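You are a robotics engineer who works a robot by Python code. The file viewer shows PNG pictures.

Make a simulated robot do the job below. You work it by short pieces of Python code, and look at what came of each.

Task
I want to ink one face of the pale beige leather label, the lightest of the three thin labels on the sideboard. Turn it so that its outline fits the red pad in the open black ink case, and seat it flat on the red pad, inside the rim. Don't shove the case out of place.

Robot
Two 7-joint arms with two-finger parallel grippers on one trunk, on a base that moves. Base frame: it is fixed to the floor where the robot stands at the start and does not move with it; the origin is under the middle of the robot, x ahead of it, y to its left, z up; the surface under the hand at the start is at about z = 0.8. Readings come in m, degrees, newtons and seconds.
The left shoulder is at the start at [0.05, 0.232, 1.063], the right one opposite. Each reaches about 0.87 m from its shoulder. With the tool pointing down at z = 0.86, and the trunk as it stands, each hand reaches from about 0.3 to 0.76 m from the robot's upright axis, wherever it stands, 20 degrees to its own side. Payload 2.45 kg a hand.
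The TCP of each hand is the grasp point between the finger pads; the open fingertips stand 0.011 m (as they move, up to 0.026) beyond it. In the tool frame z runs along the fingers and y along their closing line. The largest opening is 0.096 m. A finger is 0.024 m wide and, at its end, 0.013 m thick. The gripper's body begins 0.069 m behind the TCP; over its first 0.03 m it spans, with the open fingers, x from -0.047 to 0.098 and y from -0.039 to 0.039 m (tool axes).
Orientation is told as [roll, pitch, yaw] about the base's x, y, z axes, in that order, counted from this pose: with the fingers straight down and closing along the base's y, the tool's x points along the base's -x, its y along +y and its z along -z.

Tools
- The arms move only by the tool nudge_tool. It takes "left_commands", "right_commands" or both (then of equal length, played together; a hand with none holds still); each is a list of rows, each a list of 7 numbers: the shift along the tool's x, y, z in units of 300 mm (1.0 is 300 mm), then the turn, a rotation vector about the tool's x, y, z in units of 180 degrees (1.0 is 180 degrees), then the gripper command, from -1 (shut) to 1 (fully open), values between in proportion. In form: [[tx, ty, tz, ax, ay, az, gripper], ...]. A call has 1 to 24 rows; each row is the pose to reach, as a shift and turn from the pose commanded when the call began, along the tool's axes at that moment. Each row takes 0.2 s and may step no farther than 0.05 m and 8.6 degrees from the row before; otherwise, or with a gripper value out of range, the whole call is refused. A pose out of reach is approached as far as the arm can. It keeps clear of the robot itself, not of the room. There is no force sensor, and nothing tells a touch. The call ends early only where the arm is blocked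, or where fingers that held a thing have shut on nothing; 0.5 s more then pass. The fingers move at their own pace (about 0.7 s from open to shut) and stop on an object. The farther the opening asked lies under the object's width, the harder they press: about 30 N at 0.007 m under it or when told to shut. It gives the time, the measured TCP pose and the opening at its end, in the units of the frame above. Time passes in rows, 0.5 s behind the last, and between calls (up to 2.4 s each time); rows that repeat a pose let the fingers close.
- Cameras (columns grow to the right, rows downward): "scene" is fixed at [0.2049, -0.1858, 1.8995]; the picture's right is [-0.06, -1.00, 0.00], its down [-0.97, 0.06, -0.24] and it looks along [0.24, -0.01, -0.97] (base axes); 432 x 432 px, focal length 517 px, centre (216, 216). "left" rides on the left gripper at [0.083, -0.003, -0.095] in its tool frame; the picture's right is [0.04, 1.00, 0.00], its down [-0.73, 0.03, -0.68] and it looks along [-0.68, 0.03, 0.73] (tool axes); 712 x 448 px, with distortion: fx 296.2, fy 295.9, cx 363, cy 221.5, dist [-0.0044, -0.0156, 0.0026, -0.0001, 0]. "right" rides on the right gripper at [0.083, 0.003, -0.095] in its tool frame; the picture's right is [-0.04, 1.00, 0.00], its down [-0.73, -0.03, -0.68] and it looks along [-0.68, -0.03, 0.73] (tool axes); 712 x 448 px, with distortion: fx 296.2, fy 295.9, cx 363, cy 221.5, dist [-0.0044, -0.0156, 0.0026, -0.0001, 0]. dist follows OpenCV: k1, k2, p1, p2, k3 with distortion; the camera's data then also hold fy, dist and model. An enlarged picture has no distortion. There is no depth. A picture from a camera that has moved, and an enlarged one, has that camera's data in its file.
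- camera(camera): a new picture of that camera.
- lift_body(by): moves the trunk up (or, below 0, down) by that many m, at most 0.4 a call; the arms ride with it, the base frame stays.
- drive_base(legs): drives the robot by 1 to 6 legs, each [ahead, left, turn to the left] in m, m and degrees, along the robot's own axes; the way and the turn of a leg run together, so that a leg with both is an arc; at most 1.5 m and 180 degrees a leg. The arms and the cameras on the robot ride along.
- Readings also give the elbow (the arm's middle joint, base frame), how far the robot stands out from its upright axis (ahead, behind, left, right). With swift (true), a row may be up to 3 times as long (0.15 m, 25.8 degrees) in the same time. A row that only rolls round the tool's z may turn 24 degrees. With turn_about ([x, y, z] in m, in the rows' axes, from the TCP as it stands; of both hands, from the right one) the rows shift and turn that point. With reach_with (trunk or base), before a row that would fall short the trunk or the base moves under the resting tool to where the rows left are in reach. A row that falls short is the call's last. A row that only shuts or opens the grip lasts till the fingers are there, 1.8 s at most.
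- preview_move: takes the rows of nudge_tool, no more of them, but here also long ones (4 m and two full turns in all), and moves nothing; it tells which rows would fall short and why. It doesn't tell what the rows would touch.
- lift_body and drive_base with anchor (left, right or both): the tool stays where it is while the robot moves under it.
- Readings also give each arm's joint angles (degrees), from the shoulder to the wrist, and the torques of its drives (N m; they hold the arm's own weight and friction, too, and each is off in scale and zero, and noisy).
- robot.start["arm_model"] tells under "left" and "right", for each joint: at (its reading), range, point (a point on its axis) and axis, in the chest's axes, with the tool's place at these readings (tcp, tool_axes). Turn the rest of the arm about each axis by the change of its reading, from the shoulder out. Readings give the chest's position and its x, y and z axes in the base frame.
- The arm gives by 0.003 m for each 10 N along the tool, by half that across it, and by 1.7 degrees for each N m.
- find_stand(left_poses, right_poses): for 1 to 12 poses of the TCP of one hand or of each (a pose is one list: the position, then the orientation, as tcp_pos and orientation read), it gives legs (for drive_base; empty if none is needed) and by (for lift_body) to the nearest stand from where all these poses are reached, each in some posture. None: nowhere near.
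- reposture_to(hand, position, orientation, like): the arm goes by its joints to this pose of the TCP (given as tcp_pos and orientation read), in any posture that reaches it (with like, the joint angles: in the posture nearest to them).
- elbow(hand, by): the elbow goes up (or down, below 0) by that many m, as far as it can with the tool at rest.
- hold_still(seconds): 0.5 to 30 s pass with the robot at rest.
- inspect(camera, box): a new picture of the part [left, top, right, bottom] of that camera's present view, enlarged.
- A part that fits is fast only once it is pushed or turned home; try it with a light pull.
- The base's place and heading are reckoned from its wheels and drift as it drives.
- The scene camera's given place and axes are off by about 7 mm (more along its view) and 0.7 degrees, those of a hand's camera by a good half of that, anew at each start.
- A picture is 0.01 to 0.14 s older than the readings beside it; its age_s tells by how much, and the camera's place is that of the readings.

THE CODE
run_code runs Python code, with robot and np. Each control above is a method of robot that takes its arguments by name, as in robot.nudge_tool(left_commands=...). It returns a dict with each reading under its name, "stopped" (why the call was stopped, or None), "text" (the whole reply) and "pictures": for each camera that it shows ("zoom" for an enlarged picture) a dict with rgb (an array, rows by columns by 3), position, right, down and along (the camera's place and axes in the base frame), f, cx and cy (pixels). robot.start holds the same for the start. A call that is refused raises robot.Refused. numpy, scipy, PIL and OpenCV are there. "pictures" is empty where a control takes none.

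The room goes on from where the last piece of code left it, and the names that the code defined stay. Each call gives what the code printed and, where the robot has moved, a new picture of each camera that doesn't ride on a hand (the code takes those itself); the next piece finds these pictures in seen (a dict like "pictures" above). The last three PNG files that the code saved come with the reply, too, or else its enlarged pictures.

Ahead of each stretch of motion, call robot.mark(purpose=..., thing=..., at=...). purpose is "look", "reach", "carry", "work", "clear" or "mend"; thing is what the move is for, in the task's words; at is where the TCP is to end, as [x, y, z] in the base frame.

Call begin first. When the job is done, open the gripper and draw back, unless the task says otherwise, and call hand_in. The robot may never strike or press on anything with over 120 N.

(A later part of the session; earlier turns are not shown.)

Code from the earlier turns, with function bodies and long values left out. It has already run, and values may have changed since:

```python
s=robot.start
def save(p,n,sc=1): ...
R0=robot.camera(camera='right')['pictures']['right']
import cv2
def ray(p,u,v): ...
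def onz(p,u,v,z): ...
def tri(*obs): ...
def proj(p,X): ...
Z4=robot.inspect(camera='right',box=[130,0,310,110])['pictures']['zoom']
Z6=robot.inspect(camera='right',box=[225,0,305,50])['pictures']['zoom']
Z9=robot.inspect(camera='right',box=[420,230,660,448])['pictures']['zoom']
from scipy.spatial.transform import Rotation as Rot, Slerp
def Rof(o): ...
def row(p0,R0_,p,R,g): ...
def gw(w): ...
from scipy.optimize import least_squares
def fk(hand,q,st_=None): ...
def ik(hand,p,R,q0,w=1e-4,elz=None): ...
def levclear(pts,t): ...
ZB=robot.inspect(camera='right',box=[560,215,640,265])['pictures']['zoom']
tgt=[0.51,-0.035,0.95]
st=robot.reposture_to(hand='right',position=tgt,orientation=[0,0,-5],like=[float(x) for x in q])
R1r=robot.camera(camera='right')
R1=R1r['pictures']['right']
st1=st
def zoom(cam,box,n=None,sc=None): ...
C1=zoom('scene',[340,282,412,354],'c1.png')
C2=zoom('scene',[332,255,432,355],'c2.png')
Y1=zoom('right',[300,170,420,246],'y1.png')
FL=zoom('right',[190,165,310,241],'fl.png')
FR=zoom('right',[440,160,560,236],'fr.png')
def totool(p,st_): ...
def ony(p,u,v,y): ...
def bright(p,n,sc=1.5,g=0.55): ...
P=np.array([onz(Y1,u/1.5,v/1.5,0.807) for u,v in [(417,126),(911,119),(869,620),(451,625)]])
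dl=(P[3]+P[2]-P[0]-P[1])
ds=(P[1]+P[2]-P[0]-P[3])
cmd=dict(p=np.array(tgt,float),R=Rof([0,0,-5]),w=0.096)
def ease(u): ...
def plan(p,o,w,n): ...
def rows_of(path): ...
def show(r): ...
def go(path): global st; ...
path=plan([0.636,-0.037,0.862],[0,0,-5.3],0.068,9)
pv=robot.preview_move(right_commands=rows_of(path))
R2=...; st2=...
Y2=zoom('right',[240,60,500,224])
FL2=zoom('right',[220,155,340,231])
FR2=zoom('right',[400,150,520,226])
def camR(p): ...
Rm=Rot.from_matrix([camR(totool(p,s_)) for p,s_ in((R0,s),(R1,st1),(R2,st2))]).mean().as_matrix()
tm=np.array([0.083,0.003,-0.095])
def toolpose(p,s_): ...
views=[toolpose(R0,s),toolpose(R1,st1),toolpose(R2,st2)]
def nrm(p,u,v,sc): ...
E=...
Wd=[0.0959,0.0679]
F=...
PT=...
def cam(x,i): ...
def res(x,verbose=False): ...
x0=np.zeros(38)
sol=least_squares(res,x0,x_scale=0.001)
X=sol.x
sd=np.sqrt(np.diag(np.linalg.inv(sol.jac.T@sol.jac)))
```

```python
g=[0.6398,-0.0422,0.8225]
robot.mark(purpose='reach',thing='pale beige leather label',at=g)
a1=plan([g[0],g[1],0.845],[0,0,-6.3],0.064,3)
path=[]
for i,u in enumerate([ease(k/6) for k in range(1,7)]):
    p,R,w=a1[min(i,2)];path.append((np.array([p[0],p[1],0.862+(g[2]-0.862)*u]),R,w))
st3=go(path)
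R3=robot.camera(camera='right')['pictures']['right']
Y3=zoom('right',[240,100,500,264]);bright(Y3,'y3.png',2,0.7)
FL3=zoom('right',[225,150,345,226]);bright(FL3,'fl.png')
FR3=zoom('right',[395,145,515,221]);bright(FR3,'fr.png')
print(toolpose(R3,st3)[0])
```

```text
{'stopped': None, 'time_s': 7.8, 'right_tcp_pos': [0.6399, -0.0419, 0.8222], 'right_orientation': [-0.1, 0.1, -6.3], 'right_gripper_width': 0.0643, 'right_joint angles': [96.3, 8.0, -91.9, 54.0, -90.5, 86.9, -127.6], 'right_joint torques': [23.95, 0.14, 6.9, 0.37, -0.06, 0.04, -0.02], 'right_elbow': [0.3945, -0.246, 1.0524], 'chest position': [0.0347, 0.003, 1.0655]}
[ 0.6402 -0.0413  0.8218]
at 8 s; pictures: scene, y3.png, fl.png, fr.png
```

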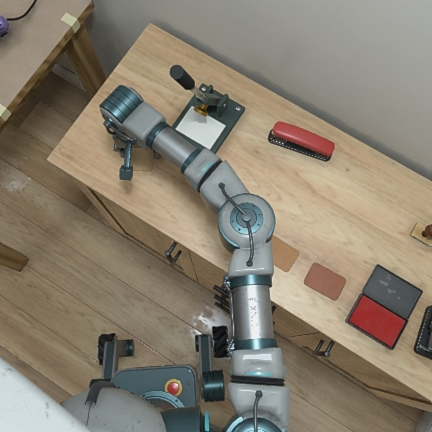

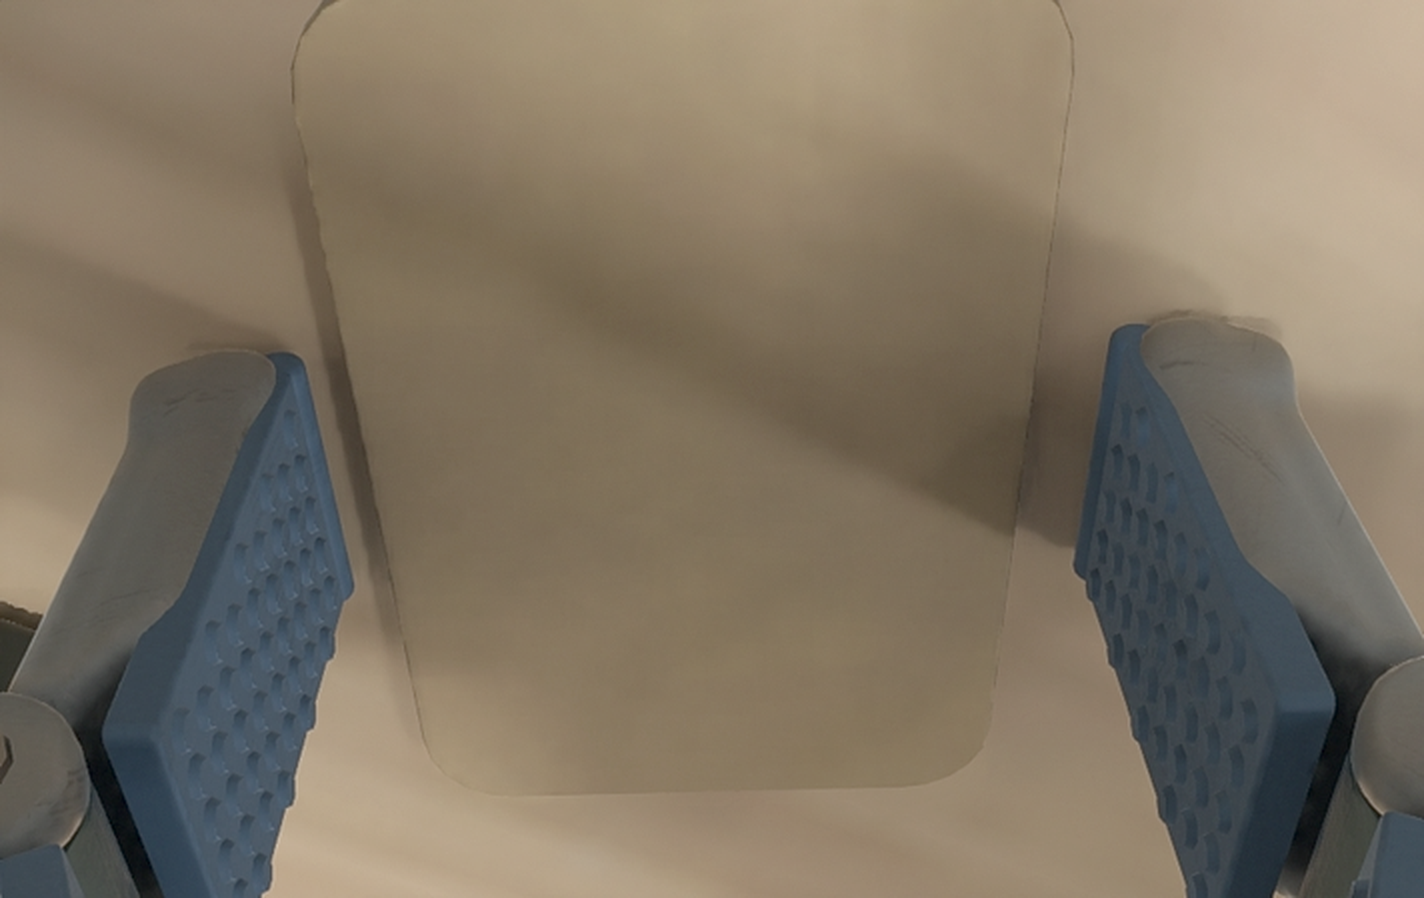

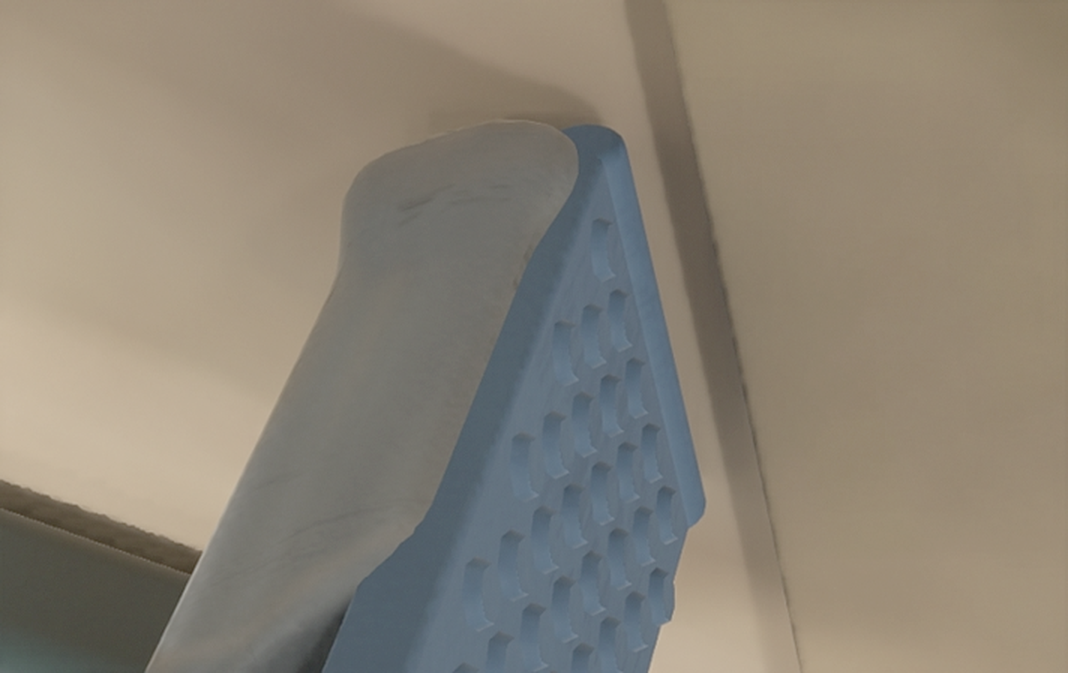

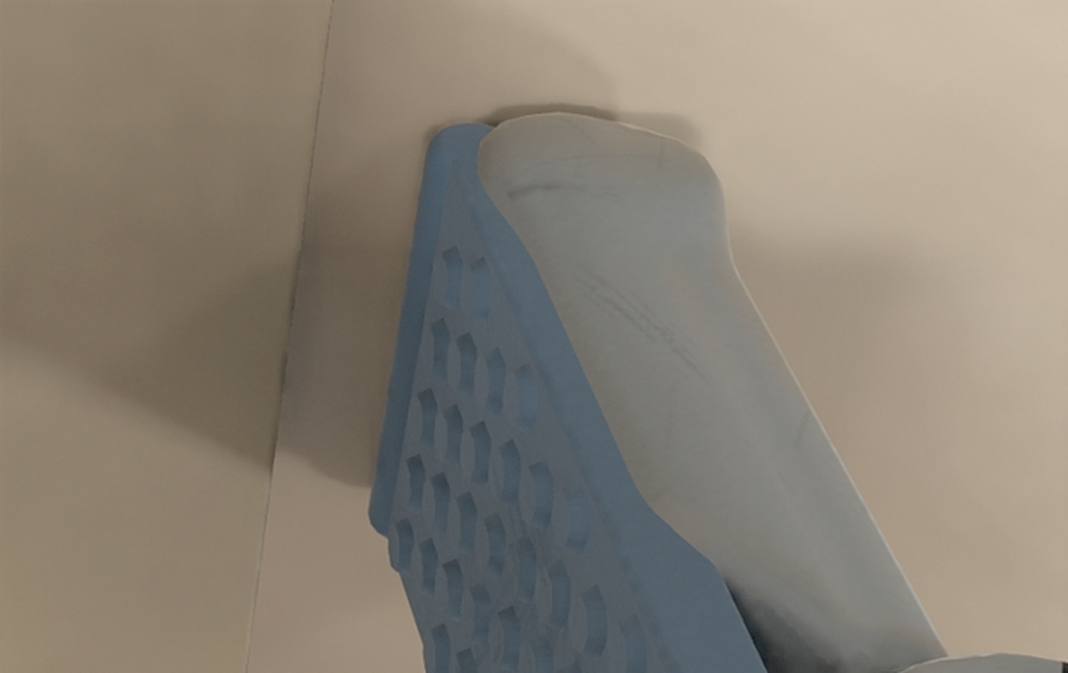

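```python
Y3b=zoom('right',[220,80,520,269]);bright(Y3b,'y3.png',2,0.8)
def fix(p,pose=None,tool=False):
    q=dict(p);tc,Rc=cam(X,None)
    if not tool:
        t,R=pose;tc=t+R@tc;Rc=R@Rc
    q['position']=tc;q['right'],q['down'],q['along']=Rc.T
    return q
y3=fix(Y3,tool=True)
for z in (0.019,0.020,0.021,0.022):
    P=np.array([onz(y3,u/2,v/2,z) for u,v in [(295,100),(424,735),(1072,80),(988,725),(520,795),(880,787)]])
    print(z,P[:4,1],P[2:4,1].mean()-P[:2,1].mean(),P[4:,0])
f1=fix(FL3,tool=True);f2=fix(FR3,tool=True)
print(ony(f1,626/1.5,143/1.5,-0.0324),ony(f1,706/1.5,502/1.5,-0.0324),ony(f2,428/1.5,144/1.5,0.0324),ony(f2,369/1.5,512/1.5,0.0324))
```

```text
0.019 [-0.0279 -0.0281  0.0261  0.0259] 0.05399668482975222 [-0.0373 -0.0374]
0.02 [-0.0282 -0.0284  0.0263  0.0261] 0.05448920405917519 [-0.0384 -0.0384]
0.021 [-0.0285 -0.0286  0.0265  0.0263] 0.05498172328859817 [-0.0394 -0.0395]
0.022 [-0.0287 -0.0289  0.0268  0.0266] 0.05547424251802115 [-0.0405 -0.0406]
[ 0.0109 -0.0324  0.0223] [-0.0122 -0.0324  0.022 ] [0.0111 0.0324 0.0221] [-0.0122  0.0324  0.022 ]
at 8 s; pictures: y3.png
```

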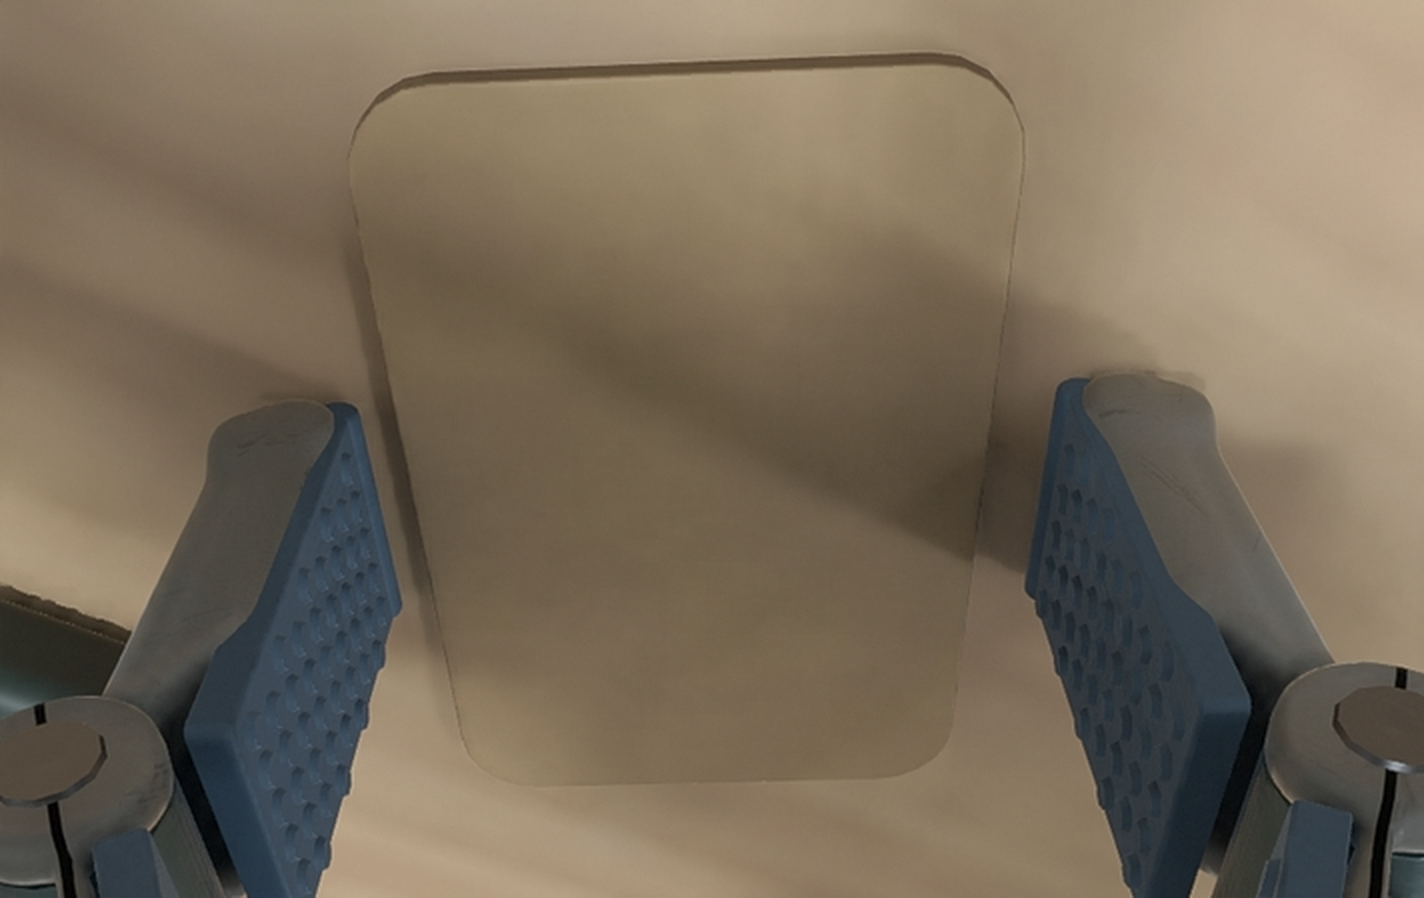

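```python
g=[0.6397,-0.0431,0.8225]
robot.mark(purpose='reach',thing='pale beige leather label',at=g)
st4=go([(np.array(g),cmd['R'],w) for w in (0.058,0.054,0.050)])
Y4=zoom('right',[220,80,520,269]);bright(Y4,'y4.png',2,0.8)
FL4=zoom('right',[235,150,355,226]);bright(FL4,'fl.png')
FR4=zoom('right',[385,145,505,221]);bright(FR4,'fr.png')
print(toolpose(Y4,st4)[0])
```

```text
{'stopped': None, 'time_s': 9.0, 'right_tcp_pos': [0.6397, -0.043, 0.8239], 'right_orientation': [0.0, 0.0, -6.3], 'right_gripper_width': 0.0536, 'right_joint angles': [96.4, 8.1, -91.8, 53.9, -90.4, 86.9, -127.9], 'right_joint torques': [21.54, -0.23, 6.08, 0.3, 0.03, -0.12, -0.05], 'right_elbow': [0.3933, -0.2506, 1.0481], 'chest position': [0.034, 0.0029, 1.0655]}
[ 0.6398 -0.042   0.8238]
at 9 s; pictures: scene, y4.png, fl.png, fr.png
```

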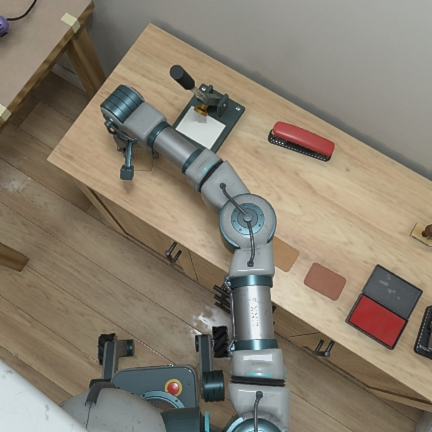

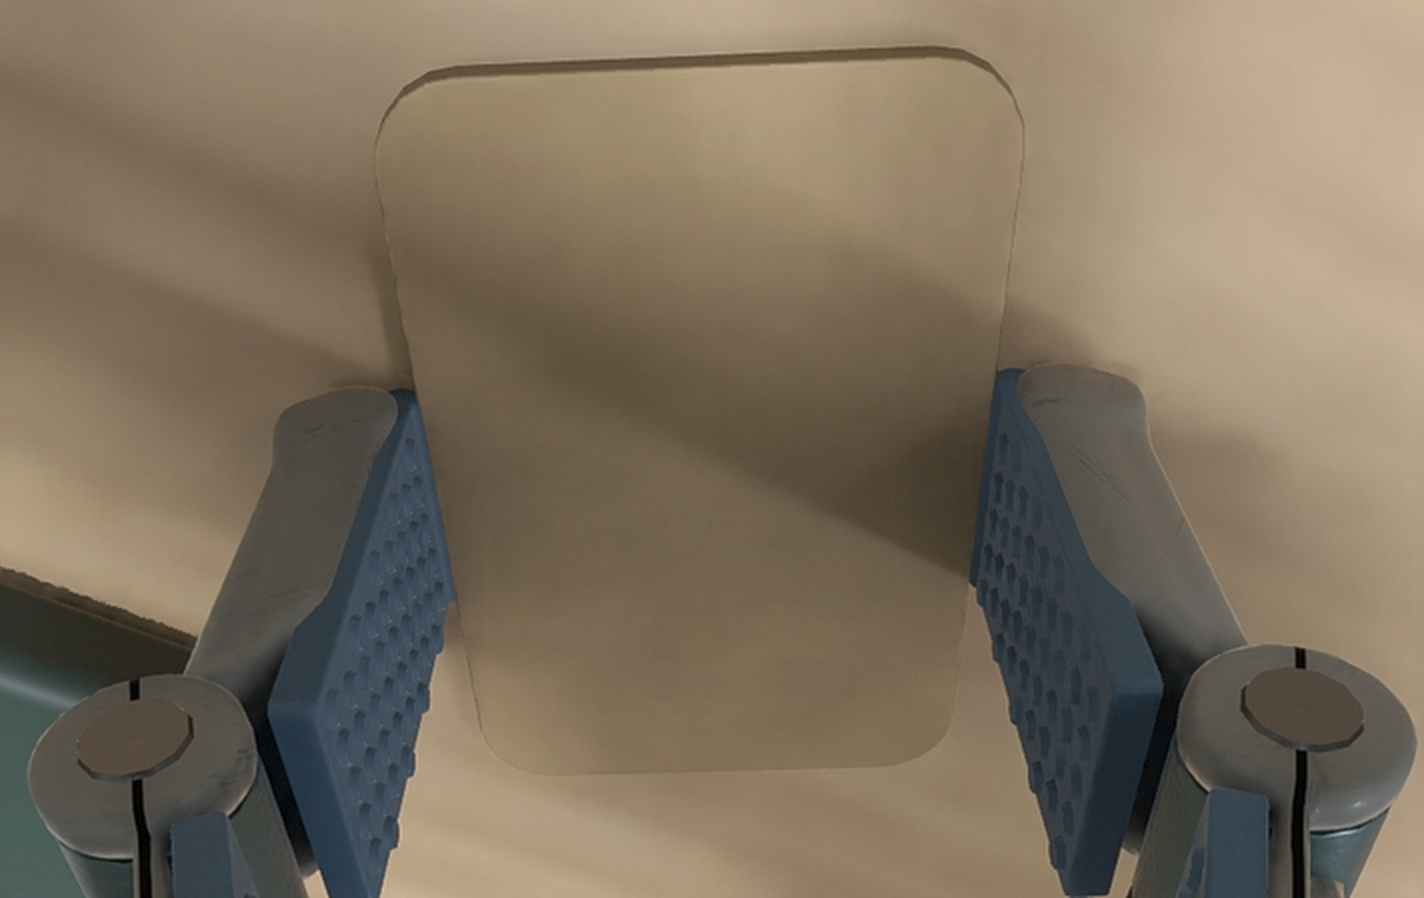

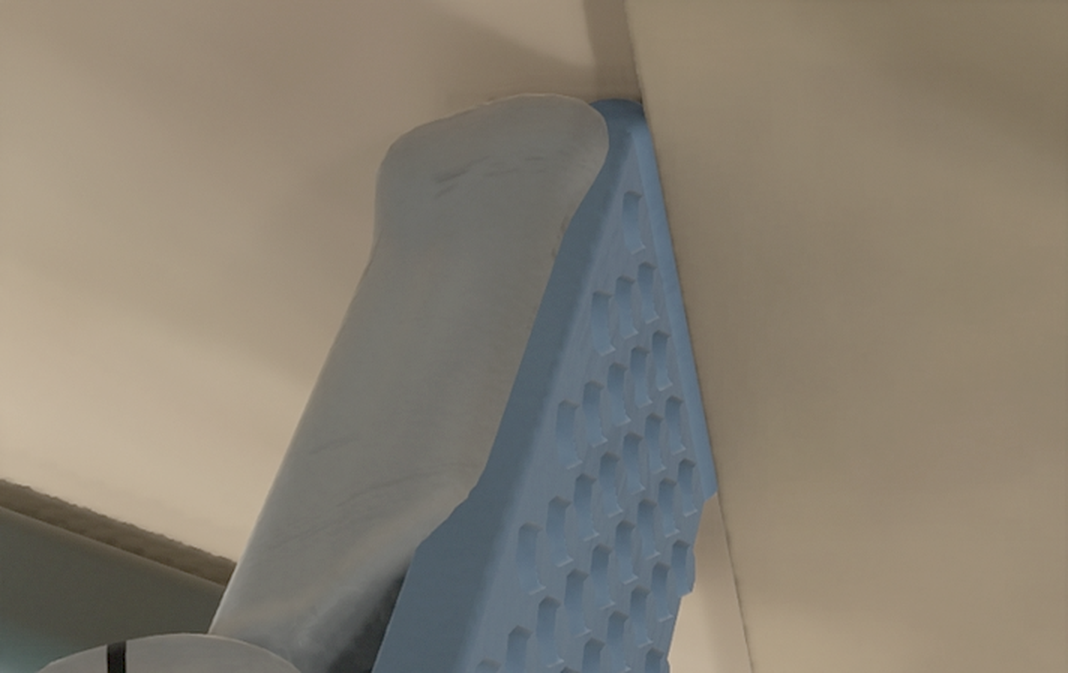

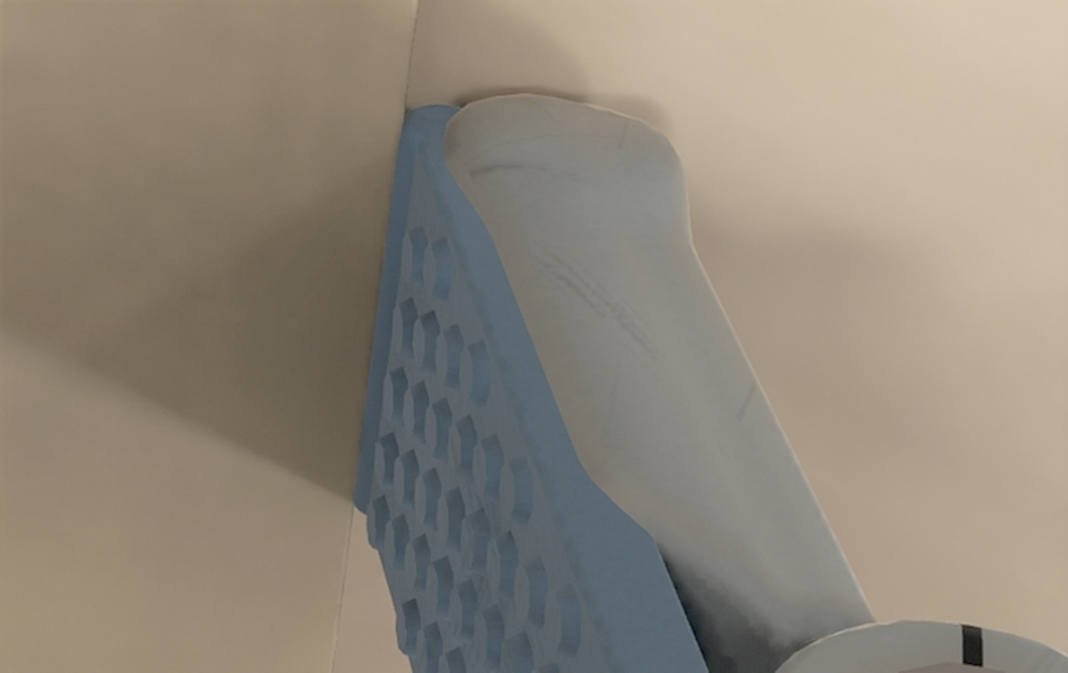

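```python
z6=fix(Z6,views[0]);z4=fix(Z4,views[0])
for z in (0.806,0.81,0.814):
    print(z,'hand',onz(z6,598/1.5,256/1.5,z),'scene',onz(C1,275/2,158/2,z),' lid',onz(z4,712/1.5,556/1.5,z-0.005),onz(C2,390/2,75/2,z-.005),onz(z4,65/1.5,178/1.5,z-.005),onz(C2,793/2,310/2,z-.005))
Pp=np.array([onz(C1,u/2,v/2,0.81) for u,v in [(275,158),(785,464),(620,783),(103,466)]])
print(Pp.mean(0),np.linalg.norm(Pp-np.roll(Pp,1,0),axis=1));dl=Pp[0]+Pp[3]-Pp[1]-Pp[2];print(np.degrees(np.arctan2(dl[1],dl[0])))
from scipy.interpolate import PchipInterpolator
def spline(wps,n,w):
    W_=np.array(wps,float);d=np.r_[0,np.cumsum(np.linalg.norm(np.diff(W_[:,:3],axis=0),axis=1))];f=PchipInterpolator(d/d[-1],W_)
    u=np.arange(1,n+1)/n;u=0.35*u+0.65*ease(u)
    return [(q[:3],Rof([0,0,q[3]]),w) for q in f(u)]
wps=[[*cmd['p'],-6.3],[0.635,-0.043,0.86,-6.3],[0.55,-0.075,0.885,-20],[0.42,-0.27,0.89,-70],[0.236,-0.525,0.88,-125.5]]
pth=spline(wps,23,0.05)+[(np.array([0.236,-0.525,0.835]),Rof([0,0,-125.5]),0.05)]
print(robot.preview_move(right_commands=rows_of(pth))['text'])
```

```text
0.806 hand [ 0.2874 -0.4965  0.806 ] scene [ 0.29   -0.4998  0.806 ]  lid [ 0.353  -0.5385  0.801 ] [ 0.3552 -0.5401  0.801 ] [ 0.288  -0.6292  0.801 ] [ 0.2919 -0.6308  0.801 ]
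0.81 hand [ 0.2869 -0.4954  0.81  ] scene [ 0.2897 -0.4986  0.81  ]  lid [ 0.3518 -0.5369  0.805 ] [ 0.3547 -0.5388  0.805 ] [ 0.2875 -0.6266  0.805 ] [ 0.2916 -0.6292  0.805 ]
0.814 hand [ 0.2864 -0.4943  0.814 ] scene [ 0.2894 -0.4975  0.814 ]  lid [ 0.3505 -0.5354  0.809 ] [ 0.3541 -0.5375  0.809 ] [ 0.2871 -0.6239  0.809 ] [ 0.2913 -0.6275  0.809 ]
[ 0.2357 -0.5211  0.81  ] [0.0623 0.0992 0.0626 0.0999]
54.75367140148592
every row is in reach
at 9 s; pictures: scene
```

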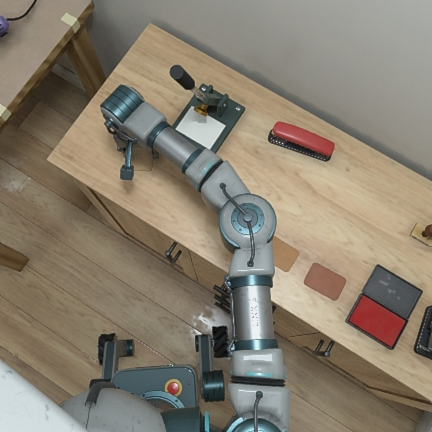

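```python
g=[0.634,-0.042,0.858]
robot.mark(purpose='carry',thing='pale beige leather label',at=g)
st5=go(spline([[*cmd['p'],-6.3],[0.6397,-0.0431,0.835,-6.3],[*g,-6.3]],5,0.05))
Y5=zoom('right',[220,80,520,269]);bright(Y5,'y5.png',2,0.8)
```

```text
{'stopped': None, 'time_s': 10.3, 'right_tcp_pos': [0.6331, -0.0415, 0.8593], 'right_orientation': [-0.1, 0.1, -6.3], 'right_gripper_width': 0.0536, 'right_joint angles': [99.3, 9.2, -90.6, 57.0, -89.1, 90.0, -126.0], 'right_joint torques': [23.6, -0.47, 7.44, -0.19, 0.04, 0.11, -0.1], 'right_elbow': [0.3951, -0.2565, 1.0669], 'chest position': [0.0347, 0.0029, 1.0655]}
at 10 s; pictures: scene, y5.png
```

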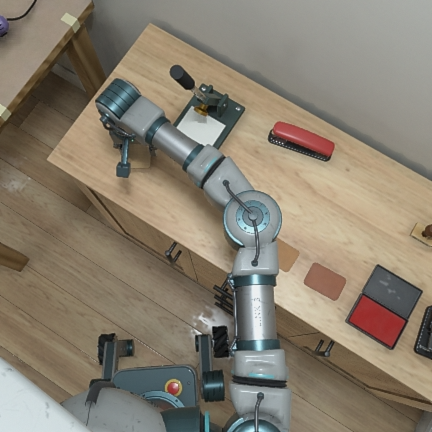

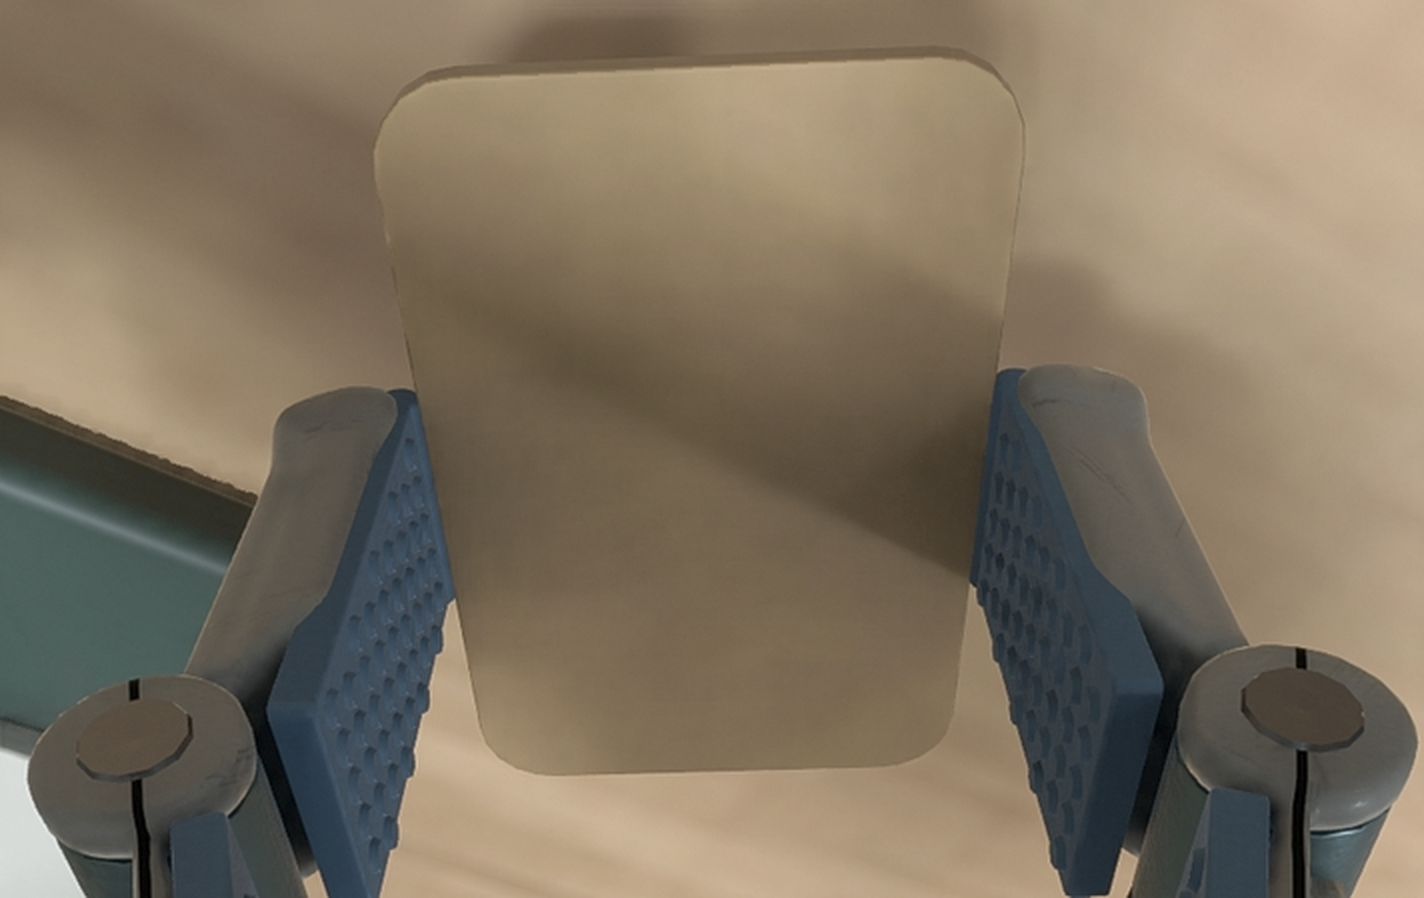

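```python
g=[0.233,-0.518,0.88]
wps=[[*cmd['p'],-6.3],[0.55,-0.09,0.885,-22],[0.42,-0.28,0.89,-68],[*g,-125.7]]
pth=spline(wps,24,0.05)
pv=robot.preview_move(right_commands=rows_of(pth))['text'];print(pv)
if 'every row' in pv:
    robot.mark(purpose='carry',thing='pale beige leather label',at=g)
    st6=go(pth)
    R6=robot.camera(camera='right')['pictures']['right'];save(R6,'r.png',1.5)
    Y6=zoom('right',[250,10,470,149]);bright(Y6,'y6.png',2,0.6)
    v6=toolpose(R6,st6);print(v6[0])
```

```text
every row is in reach
{'stopped': None, 'time_s': 16.2, 'right_tcp_pos': [0.2321, -0.5176, 0.8804], 'right_orientation': [-0.1, 0.0, -125.8], 'right_gripper_width': 0.0536, 'right_joint angles': [104.8, 117.9, -89.2, 129.4, -88.2, 97.0, -42.7], 'right_joint torques': [0.72, -2.1, 8.04, 0.05, 0.03, 0.02, -0.05], 'right_elbow': [-0.0839, -0.5482, 1.0524], 'chest position': [0.0321, -0.0023, 1.0664]}
[ 0.2326 -0.5176  0.8807]
at 16 s; pictures: scene, r.png, y6.png
```

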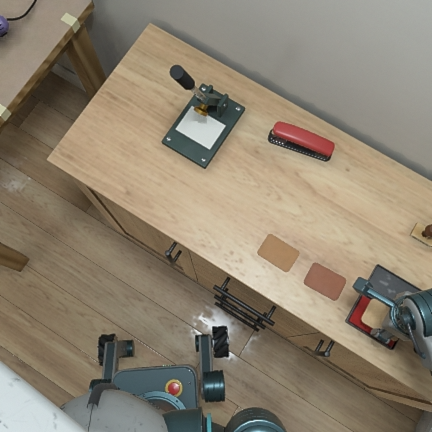

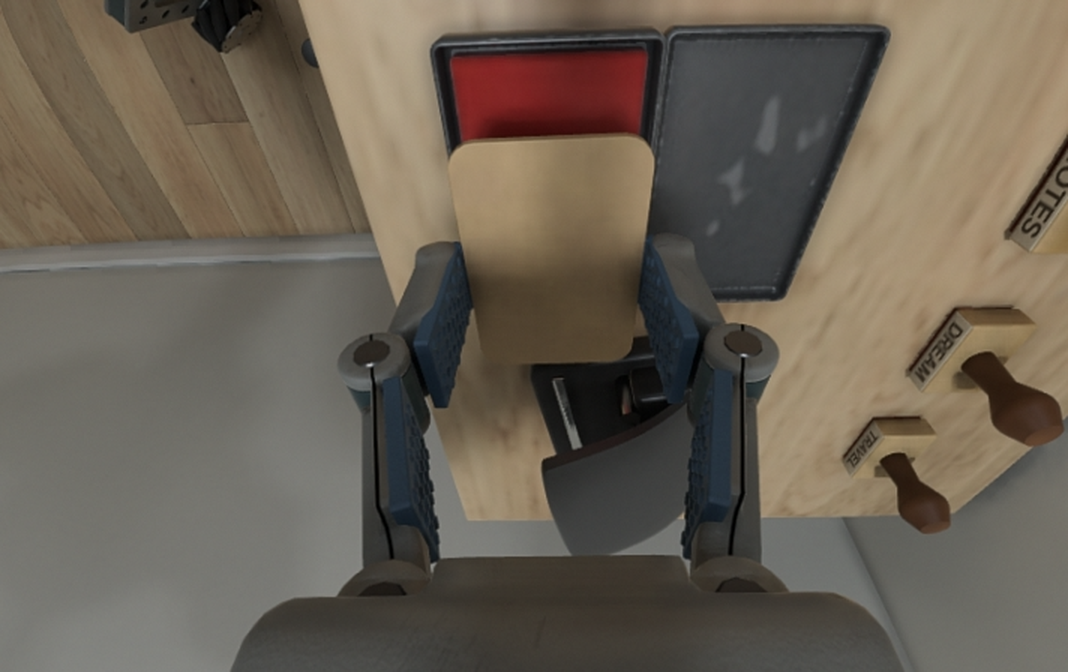

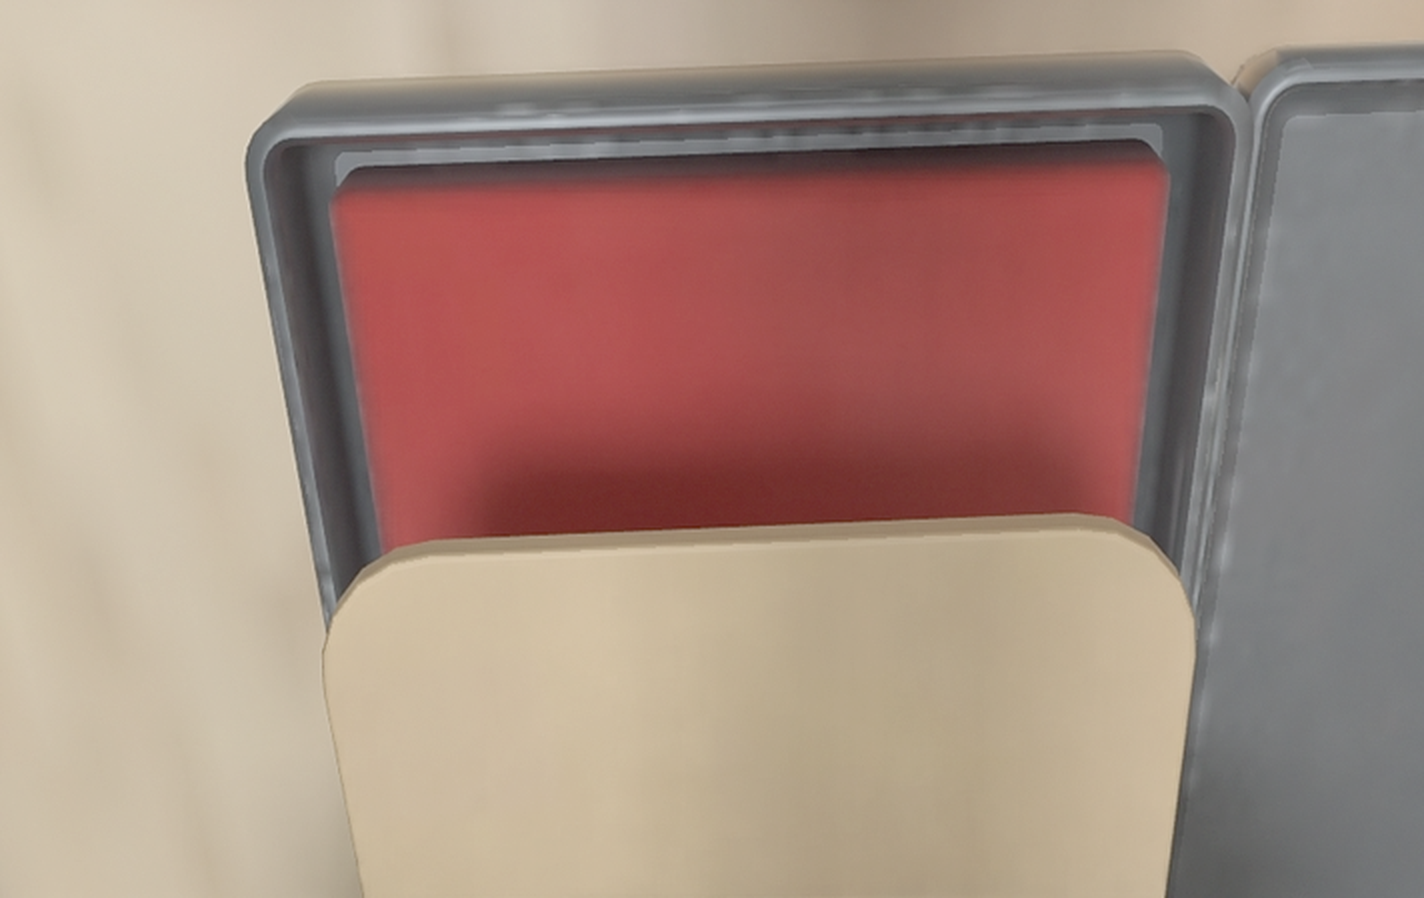

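```python
y6=fix(Y6,tool=True);r6=fix(R6,tool=True)
def wid(p,pts,z,sc=2):
    P=np.array([onz(p,u/sc,v/sc,z) for u,v in pts]);return P
padp=[(330,215),(381,545),(1169,185),(1136,515),(400,194),(1100,166)]
rimp=[(246,170),(325,610),(1248,130),(1196,600),(330,127),(1170,97)]
rimi=[(266,175),(337,585),(1234,135),(1183,565),(330,141),(1170,109)]
for z in (0.062,0.065,0.068,0.071,0.074):
    for n,pp in(('pad',padp),('rim out',rimp),('rim in',rimi)):
        P=wid(y6,pp,z);print(z,n,P[:4,1],round(P[2:4,1].mean()-P[:2,1].mean(),4),P[4:,0])
def ortho(p,c,yaw,z,hx,hy,res):
    u=np.array([np.cos(yaw),np.sin(yaw),0]);v=np.array([u[1],-u[0],0])
    a,b=np.meshgrid(np.arange(-hx,hx,res),np.arange(-hy,hy,res))
    Pw=np.array([c[0],c[1],z])+a[...,None]*u+b[...,None]*v
    Xc=Pw-np.array(p['position']);d=Xc@np.array(p['along'])
    mu=(Xc@np.array(p['right']))/d*p['f']+p['cx']-0.5;mv=(Xc@np.array(p['down']))/d*p['f']+p['cy']-0.5
    return cv2.remap(np.asarray(p['rgb']),mu.astype('f'),mv.astype('f'),cv2.INTER_CUBIC)
bright({'rgb':ortho(C1,[0.2357,-0.5211],np.radians(54.75),0.81,0.065,0.045,0.0001)},'o.png',1,0.6)
Y6a=zoom('right',[275,15,355,65]);bright(Y6a,'a.png',1.5,0.55)
Y6b=zoom('right',[400,10,480,60]);bright(Y6b,'b.png',1.5,0.55)
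Y6c=zoom('right',[380,0,700,215])
```

```text
0.062 pad [-0.0296 -0.0298  0.0298  0.0298] 0.0594 [0.0522 0.0519]
0.062 rim out [-0.035  -0.0352  0.0348  0.0353] 0.0701 [0.0564 0.0558]
0.062 rim in [-0.0336 -0.0339  0.0339  0.0339] 0.0676 [0.0556 0.0551]
0.065 pad [-0.0302 -0.0304  0.0303  0.0303] 0.0606 [0.0517 0.0514]
0.065 rim out [-0.0357 -0.0359  0.0355  0.0359] 0.0715 [0.056  0.0553]
0.065 rim in [-0.0343 -0.0346  0.0345  0.0345] 0.069 [0.0551 0.0546]
0.068 pad [-0.0308 -0.031   0.0309  0.0309] 0.0618 [0.0511 0.0508]
0.068 rim out [-0.0364 -0.0366  0.0361  0.0366] 0.0729 [0.0555 0.0548]
0.068 rim in [-0.035  -0.0352  0.0352  0.0352] 0.0703 [0.0546 0.0541]
0.071 pad [-0.0314 -0.0316  0.0314  0.0314] 0.063 [0.0506 0.0503]
0.071 rim out [-0.0371 -0.0374  0.0368  0.0373] 0.0743 [0.055  0.0544]
0.071 rim in [-0.0357 -0.0359  0.0358  0.0358] 0.0716 [0.0542 0.0536]
0.074 pad [-0.032  -0.0322  0.032   0.032 ] 0.0641 [0.0501 0.0497]
0.074 rim out [-0.0378 -0.0381  0.0375  0.038 ] 0.0757 [0.0546 0.0539]
0.074 rim in [-0.0364 -0.0366  0.0365  0.0365] 0.073 [0.0537 0.0531]
at 16 s; pictures: o.png, a.png, b.png
```

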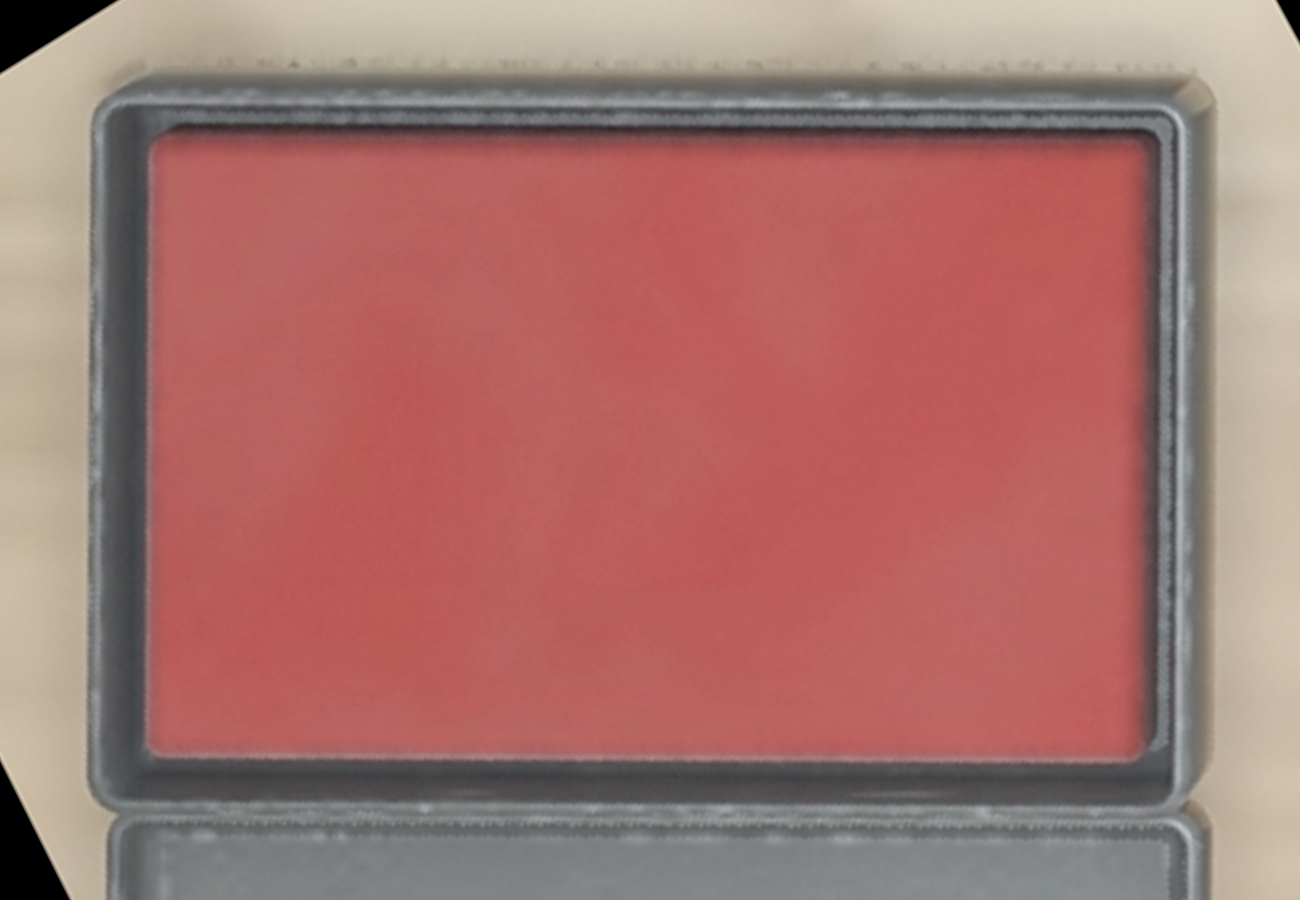

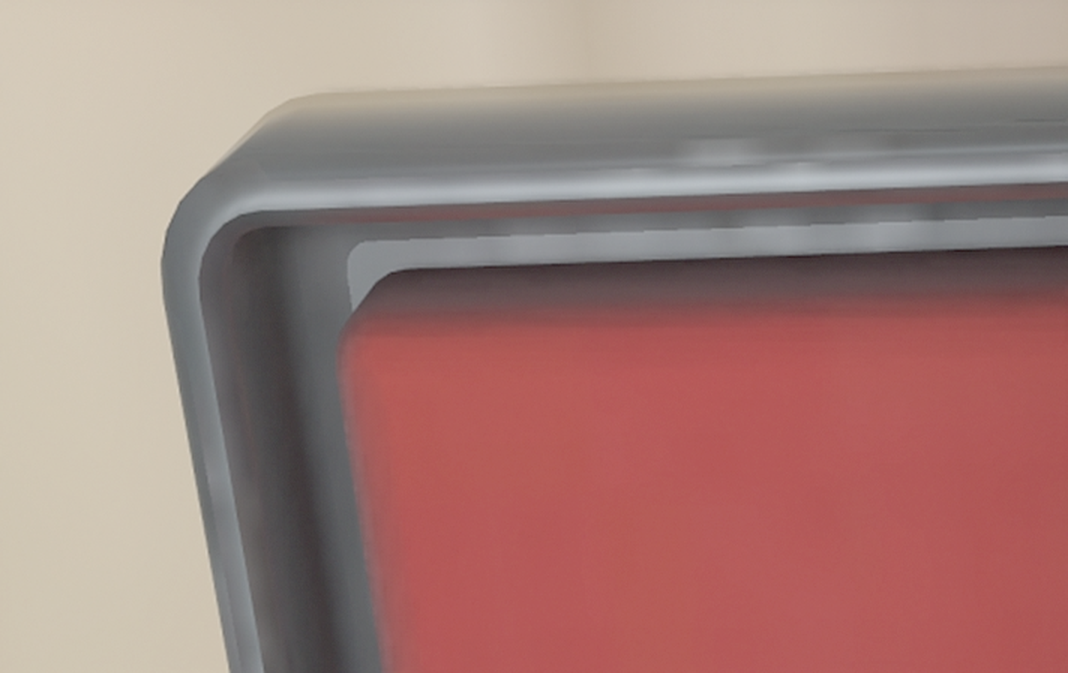

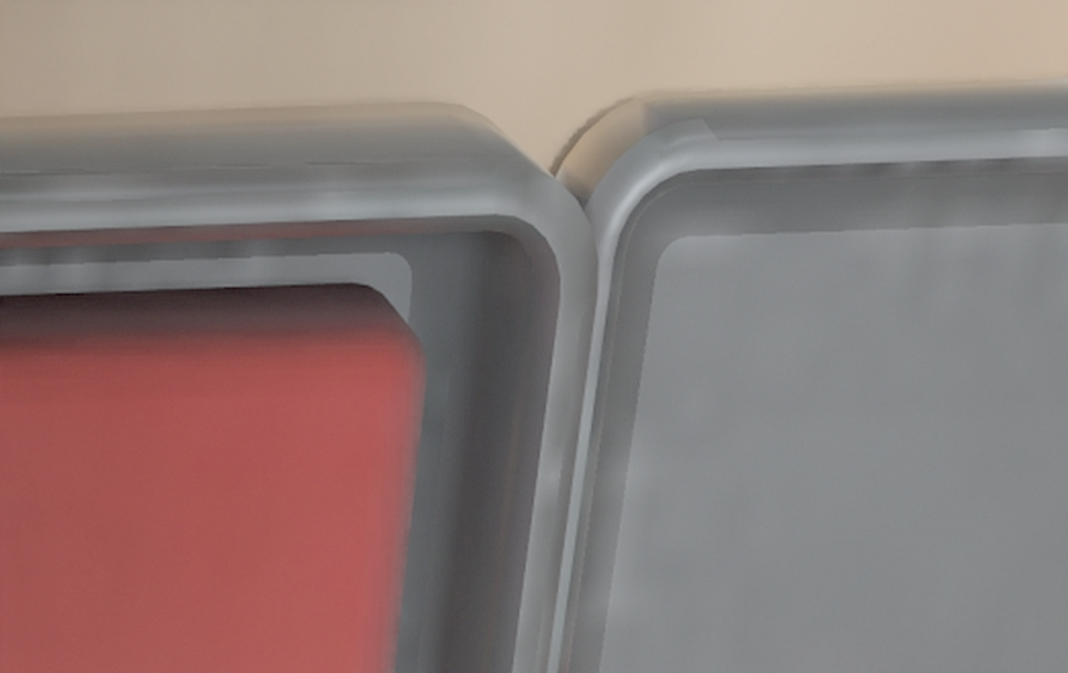

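```python
y5=fix(Y5,tool=True)
P=wid(y5,[(377,180),(480,715),(1023,160),(953,705),(480,77),(920,59),(560,775),(880,766)],0.0218);print(P)
lc=np.array([(P[4:6,0].mean()+P[6:,0].mean())/2,P[:4,1].mean()]);print(lc)
d=cmd['R']@np.array([0.0008-lc[0],0.0-lc[1],0])
g=[float(cmd['p'][0]+d[0]),float(cmd['p'][1]+d[1]),0.8400];print(g)
robot.mark(purpose='carry',thing='pale beige leather label',at=g)
pth=[(np.array([*(cmd['p'][:2]+d[:2]*min(1,k/3)),0.88+(g[2]-0.88)*ease(k/7)]),Rof([0,0,-125.8]),0.05) for k in range(1,8)]
st7=go(pth)
Y7=zoom('right',[195,50,545,270]);bright(Y7,'y7.png',2,0.6)
Y7a=zoom('right',[235,130,355,206]);bright(Y7a,'a.png',1.5,0.5)
Y7b=zoom('right',[385,125,505,201]);bright(Y7b,'b.png',1.5,0.5)
```

```text
[[ 0.0332 -0.0264  0.0218]
 [-0.0285 -0.0264  0.0218]
 [ 0.0328  0.0266  0.0218]
 [-0.0288  0.0265  0.0218]
 [ 0.0411 -0.0168  0.0218]
 [ 0.0411  0.0177  0.0218]
 [-0.0385 -0.0184  0.0218]
 [-0.0383  0.0189  0.0218]]
[0.0013 0.0001]
[0.23262932454310753, -0.5183859320896068, 0.84]
{'stopped': None, 'time_s': 17.9, 'right_tcp_pos': [0.2341, -0.5181, 0.8409], 'right_orientation': [-0.1, 0.0, -125.8], 'right_gripper_width': 0.0536, 'right_joint angles': [103.0, 118.4, -95.4, 129.4, -92.5, 90.3, -43.1], 'right_joint torques': [0.75, -1.07, 8.02, 0.87, -0.08, -0.07, -0.02], 'right_elbow': [-0.0858, -0.5516, 1.0485], 'chest position': [0.0332, -0.0017, 1.0637]}
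at 18 s; pictures: scene, y7.png, a.png, b.png
```

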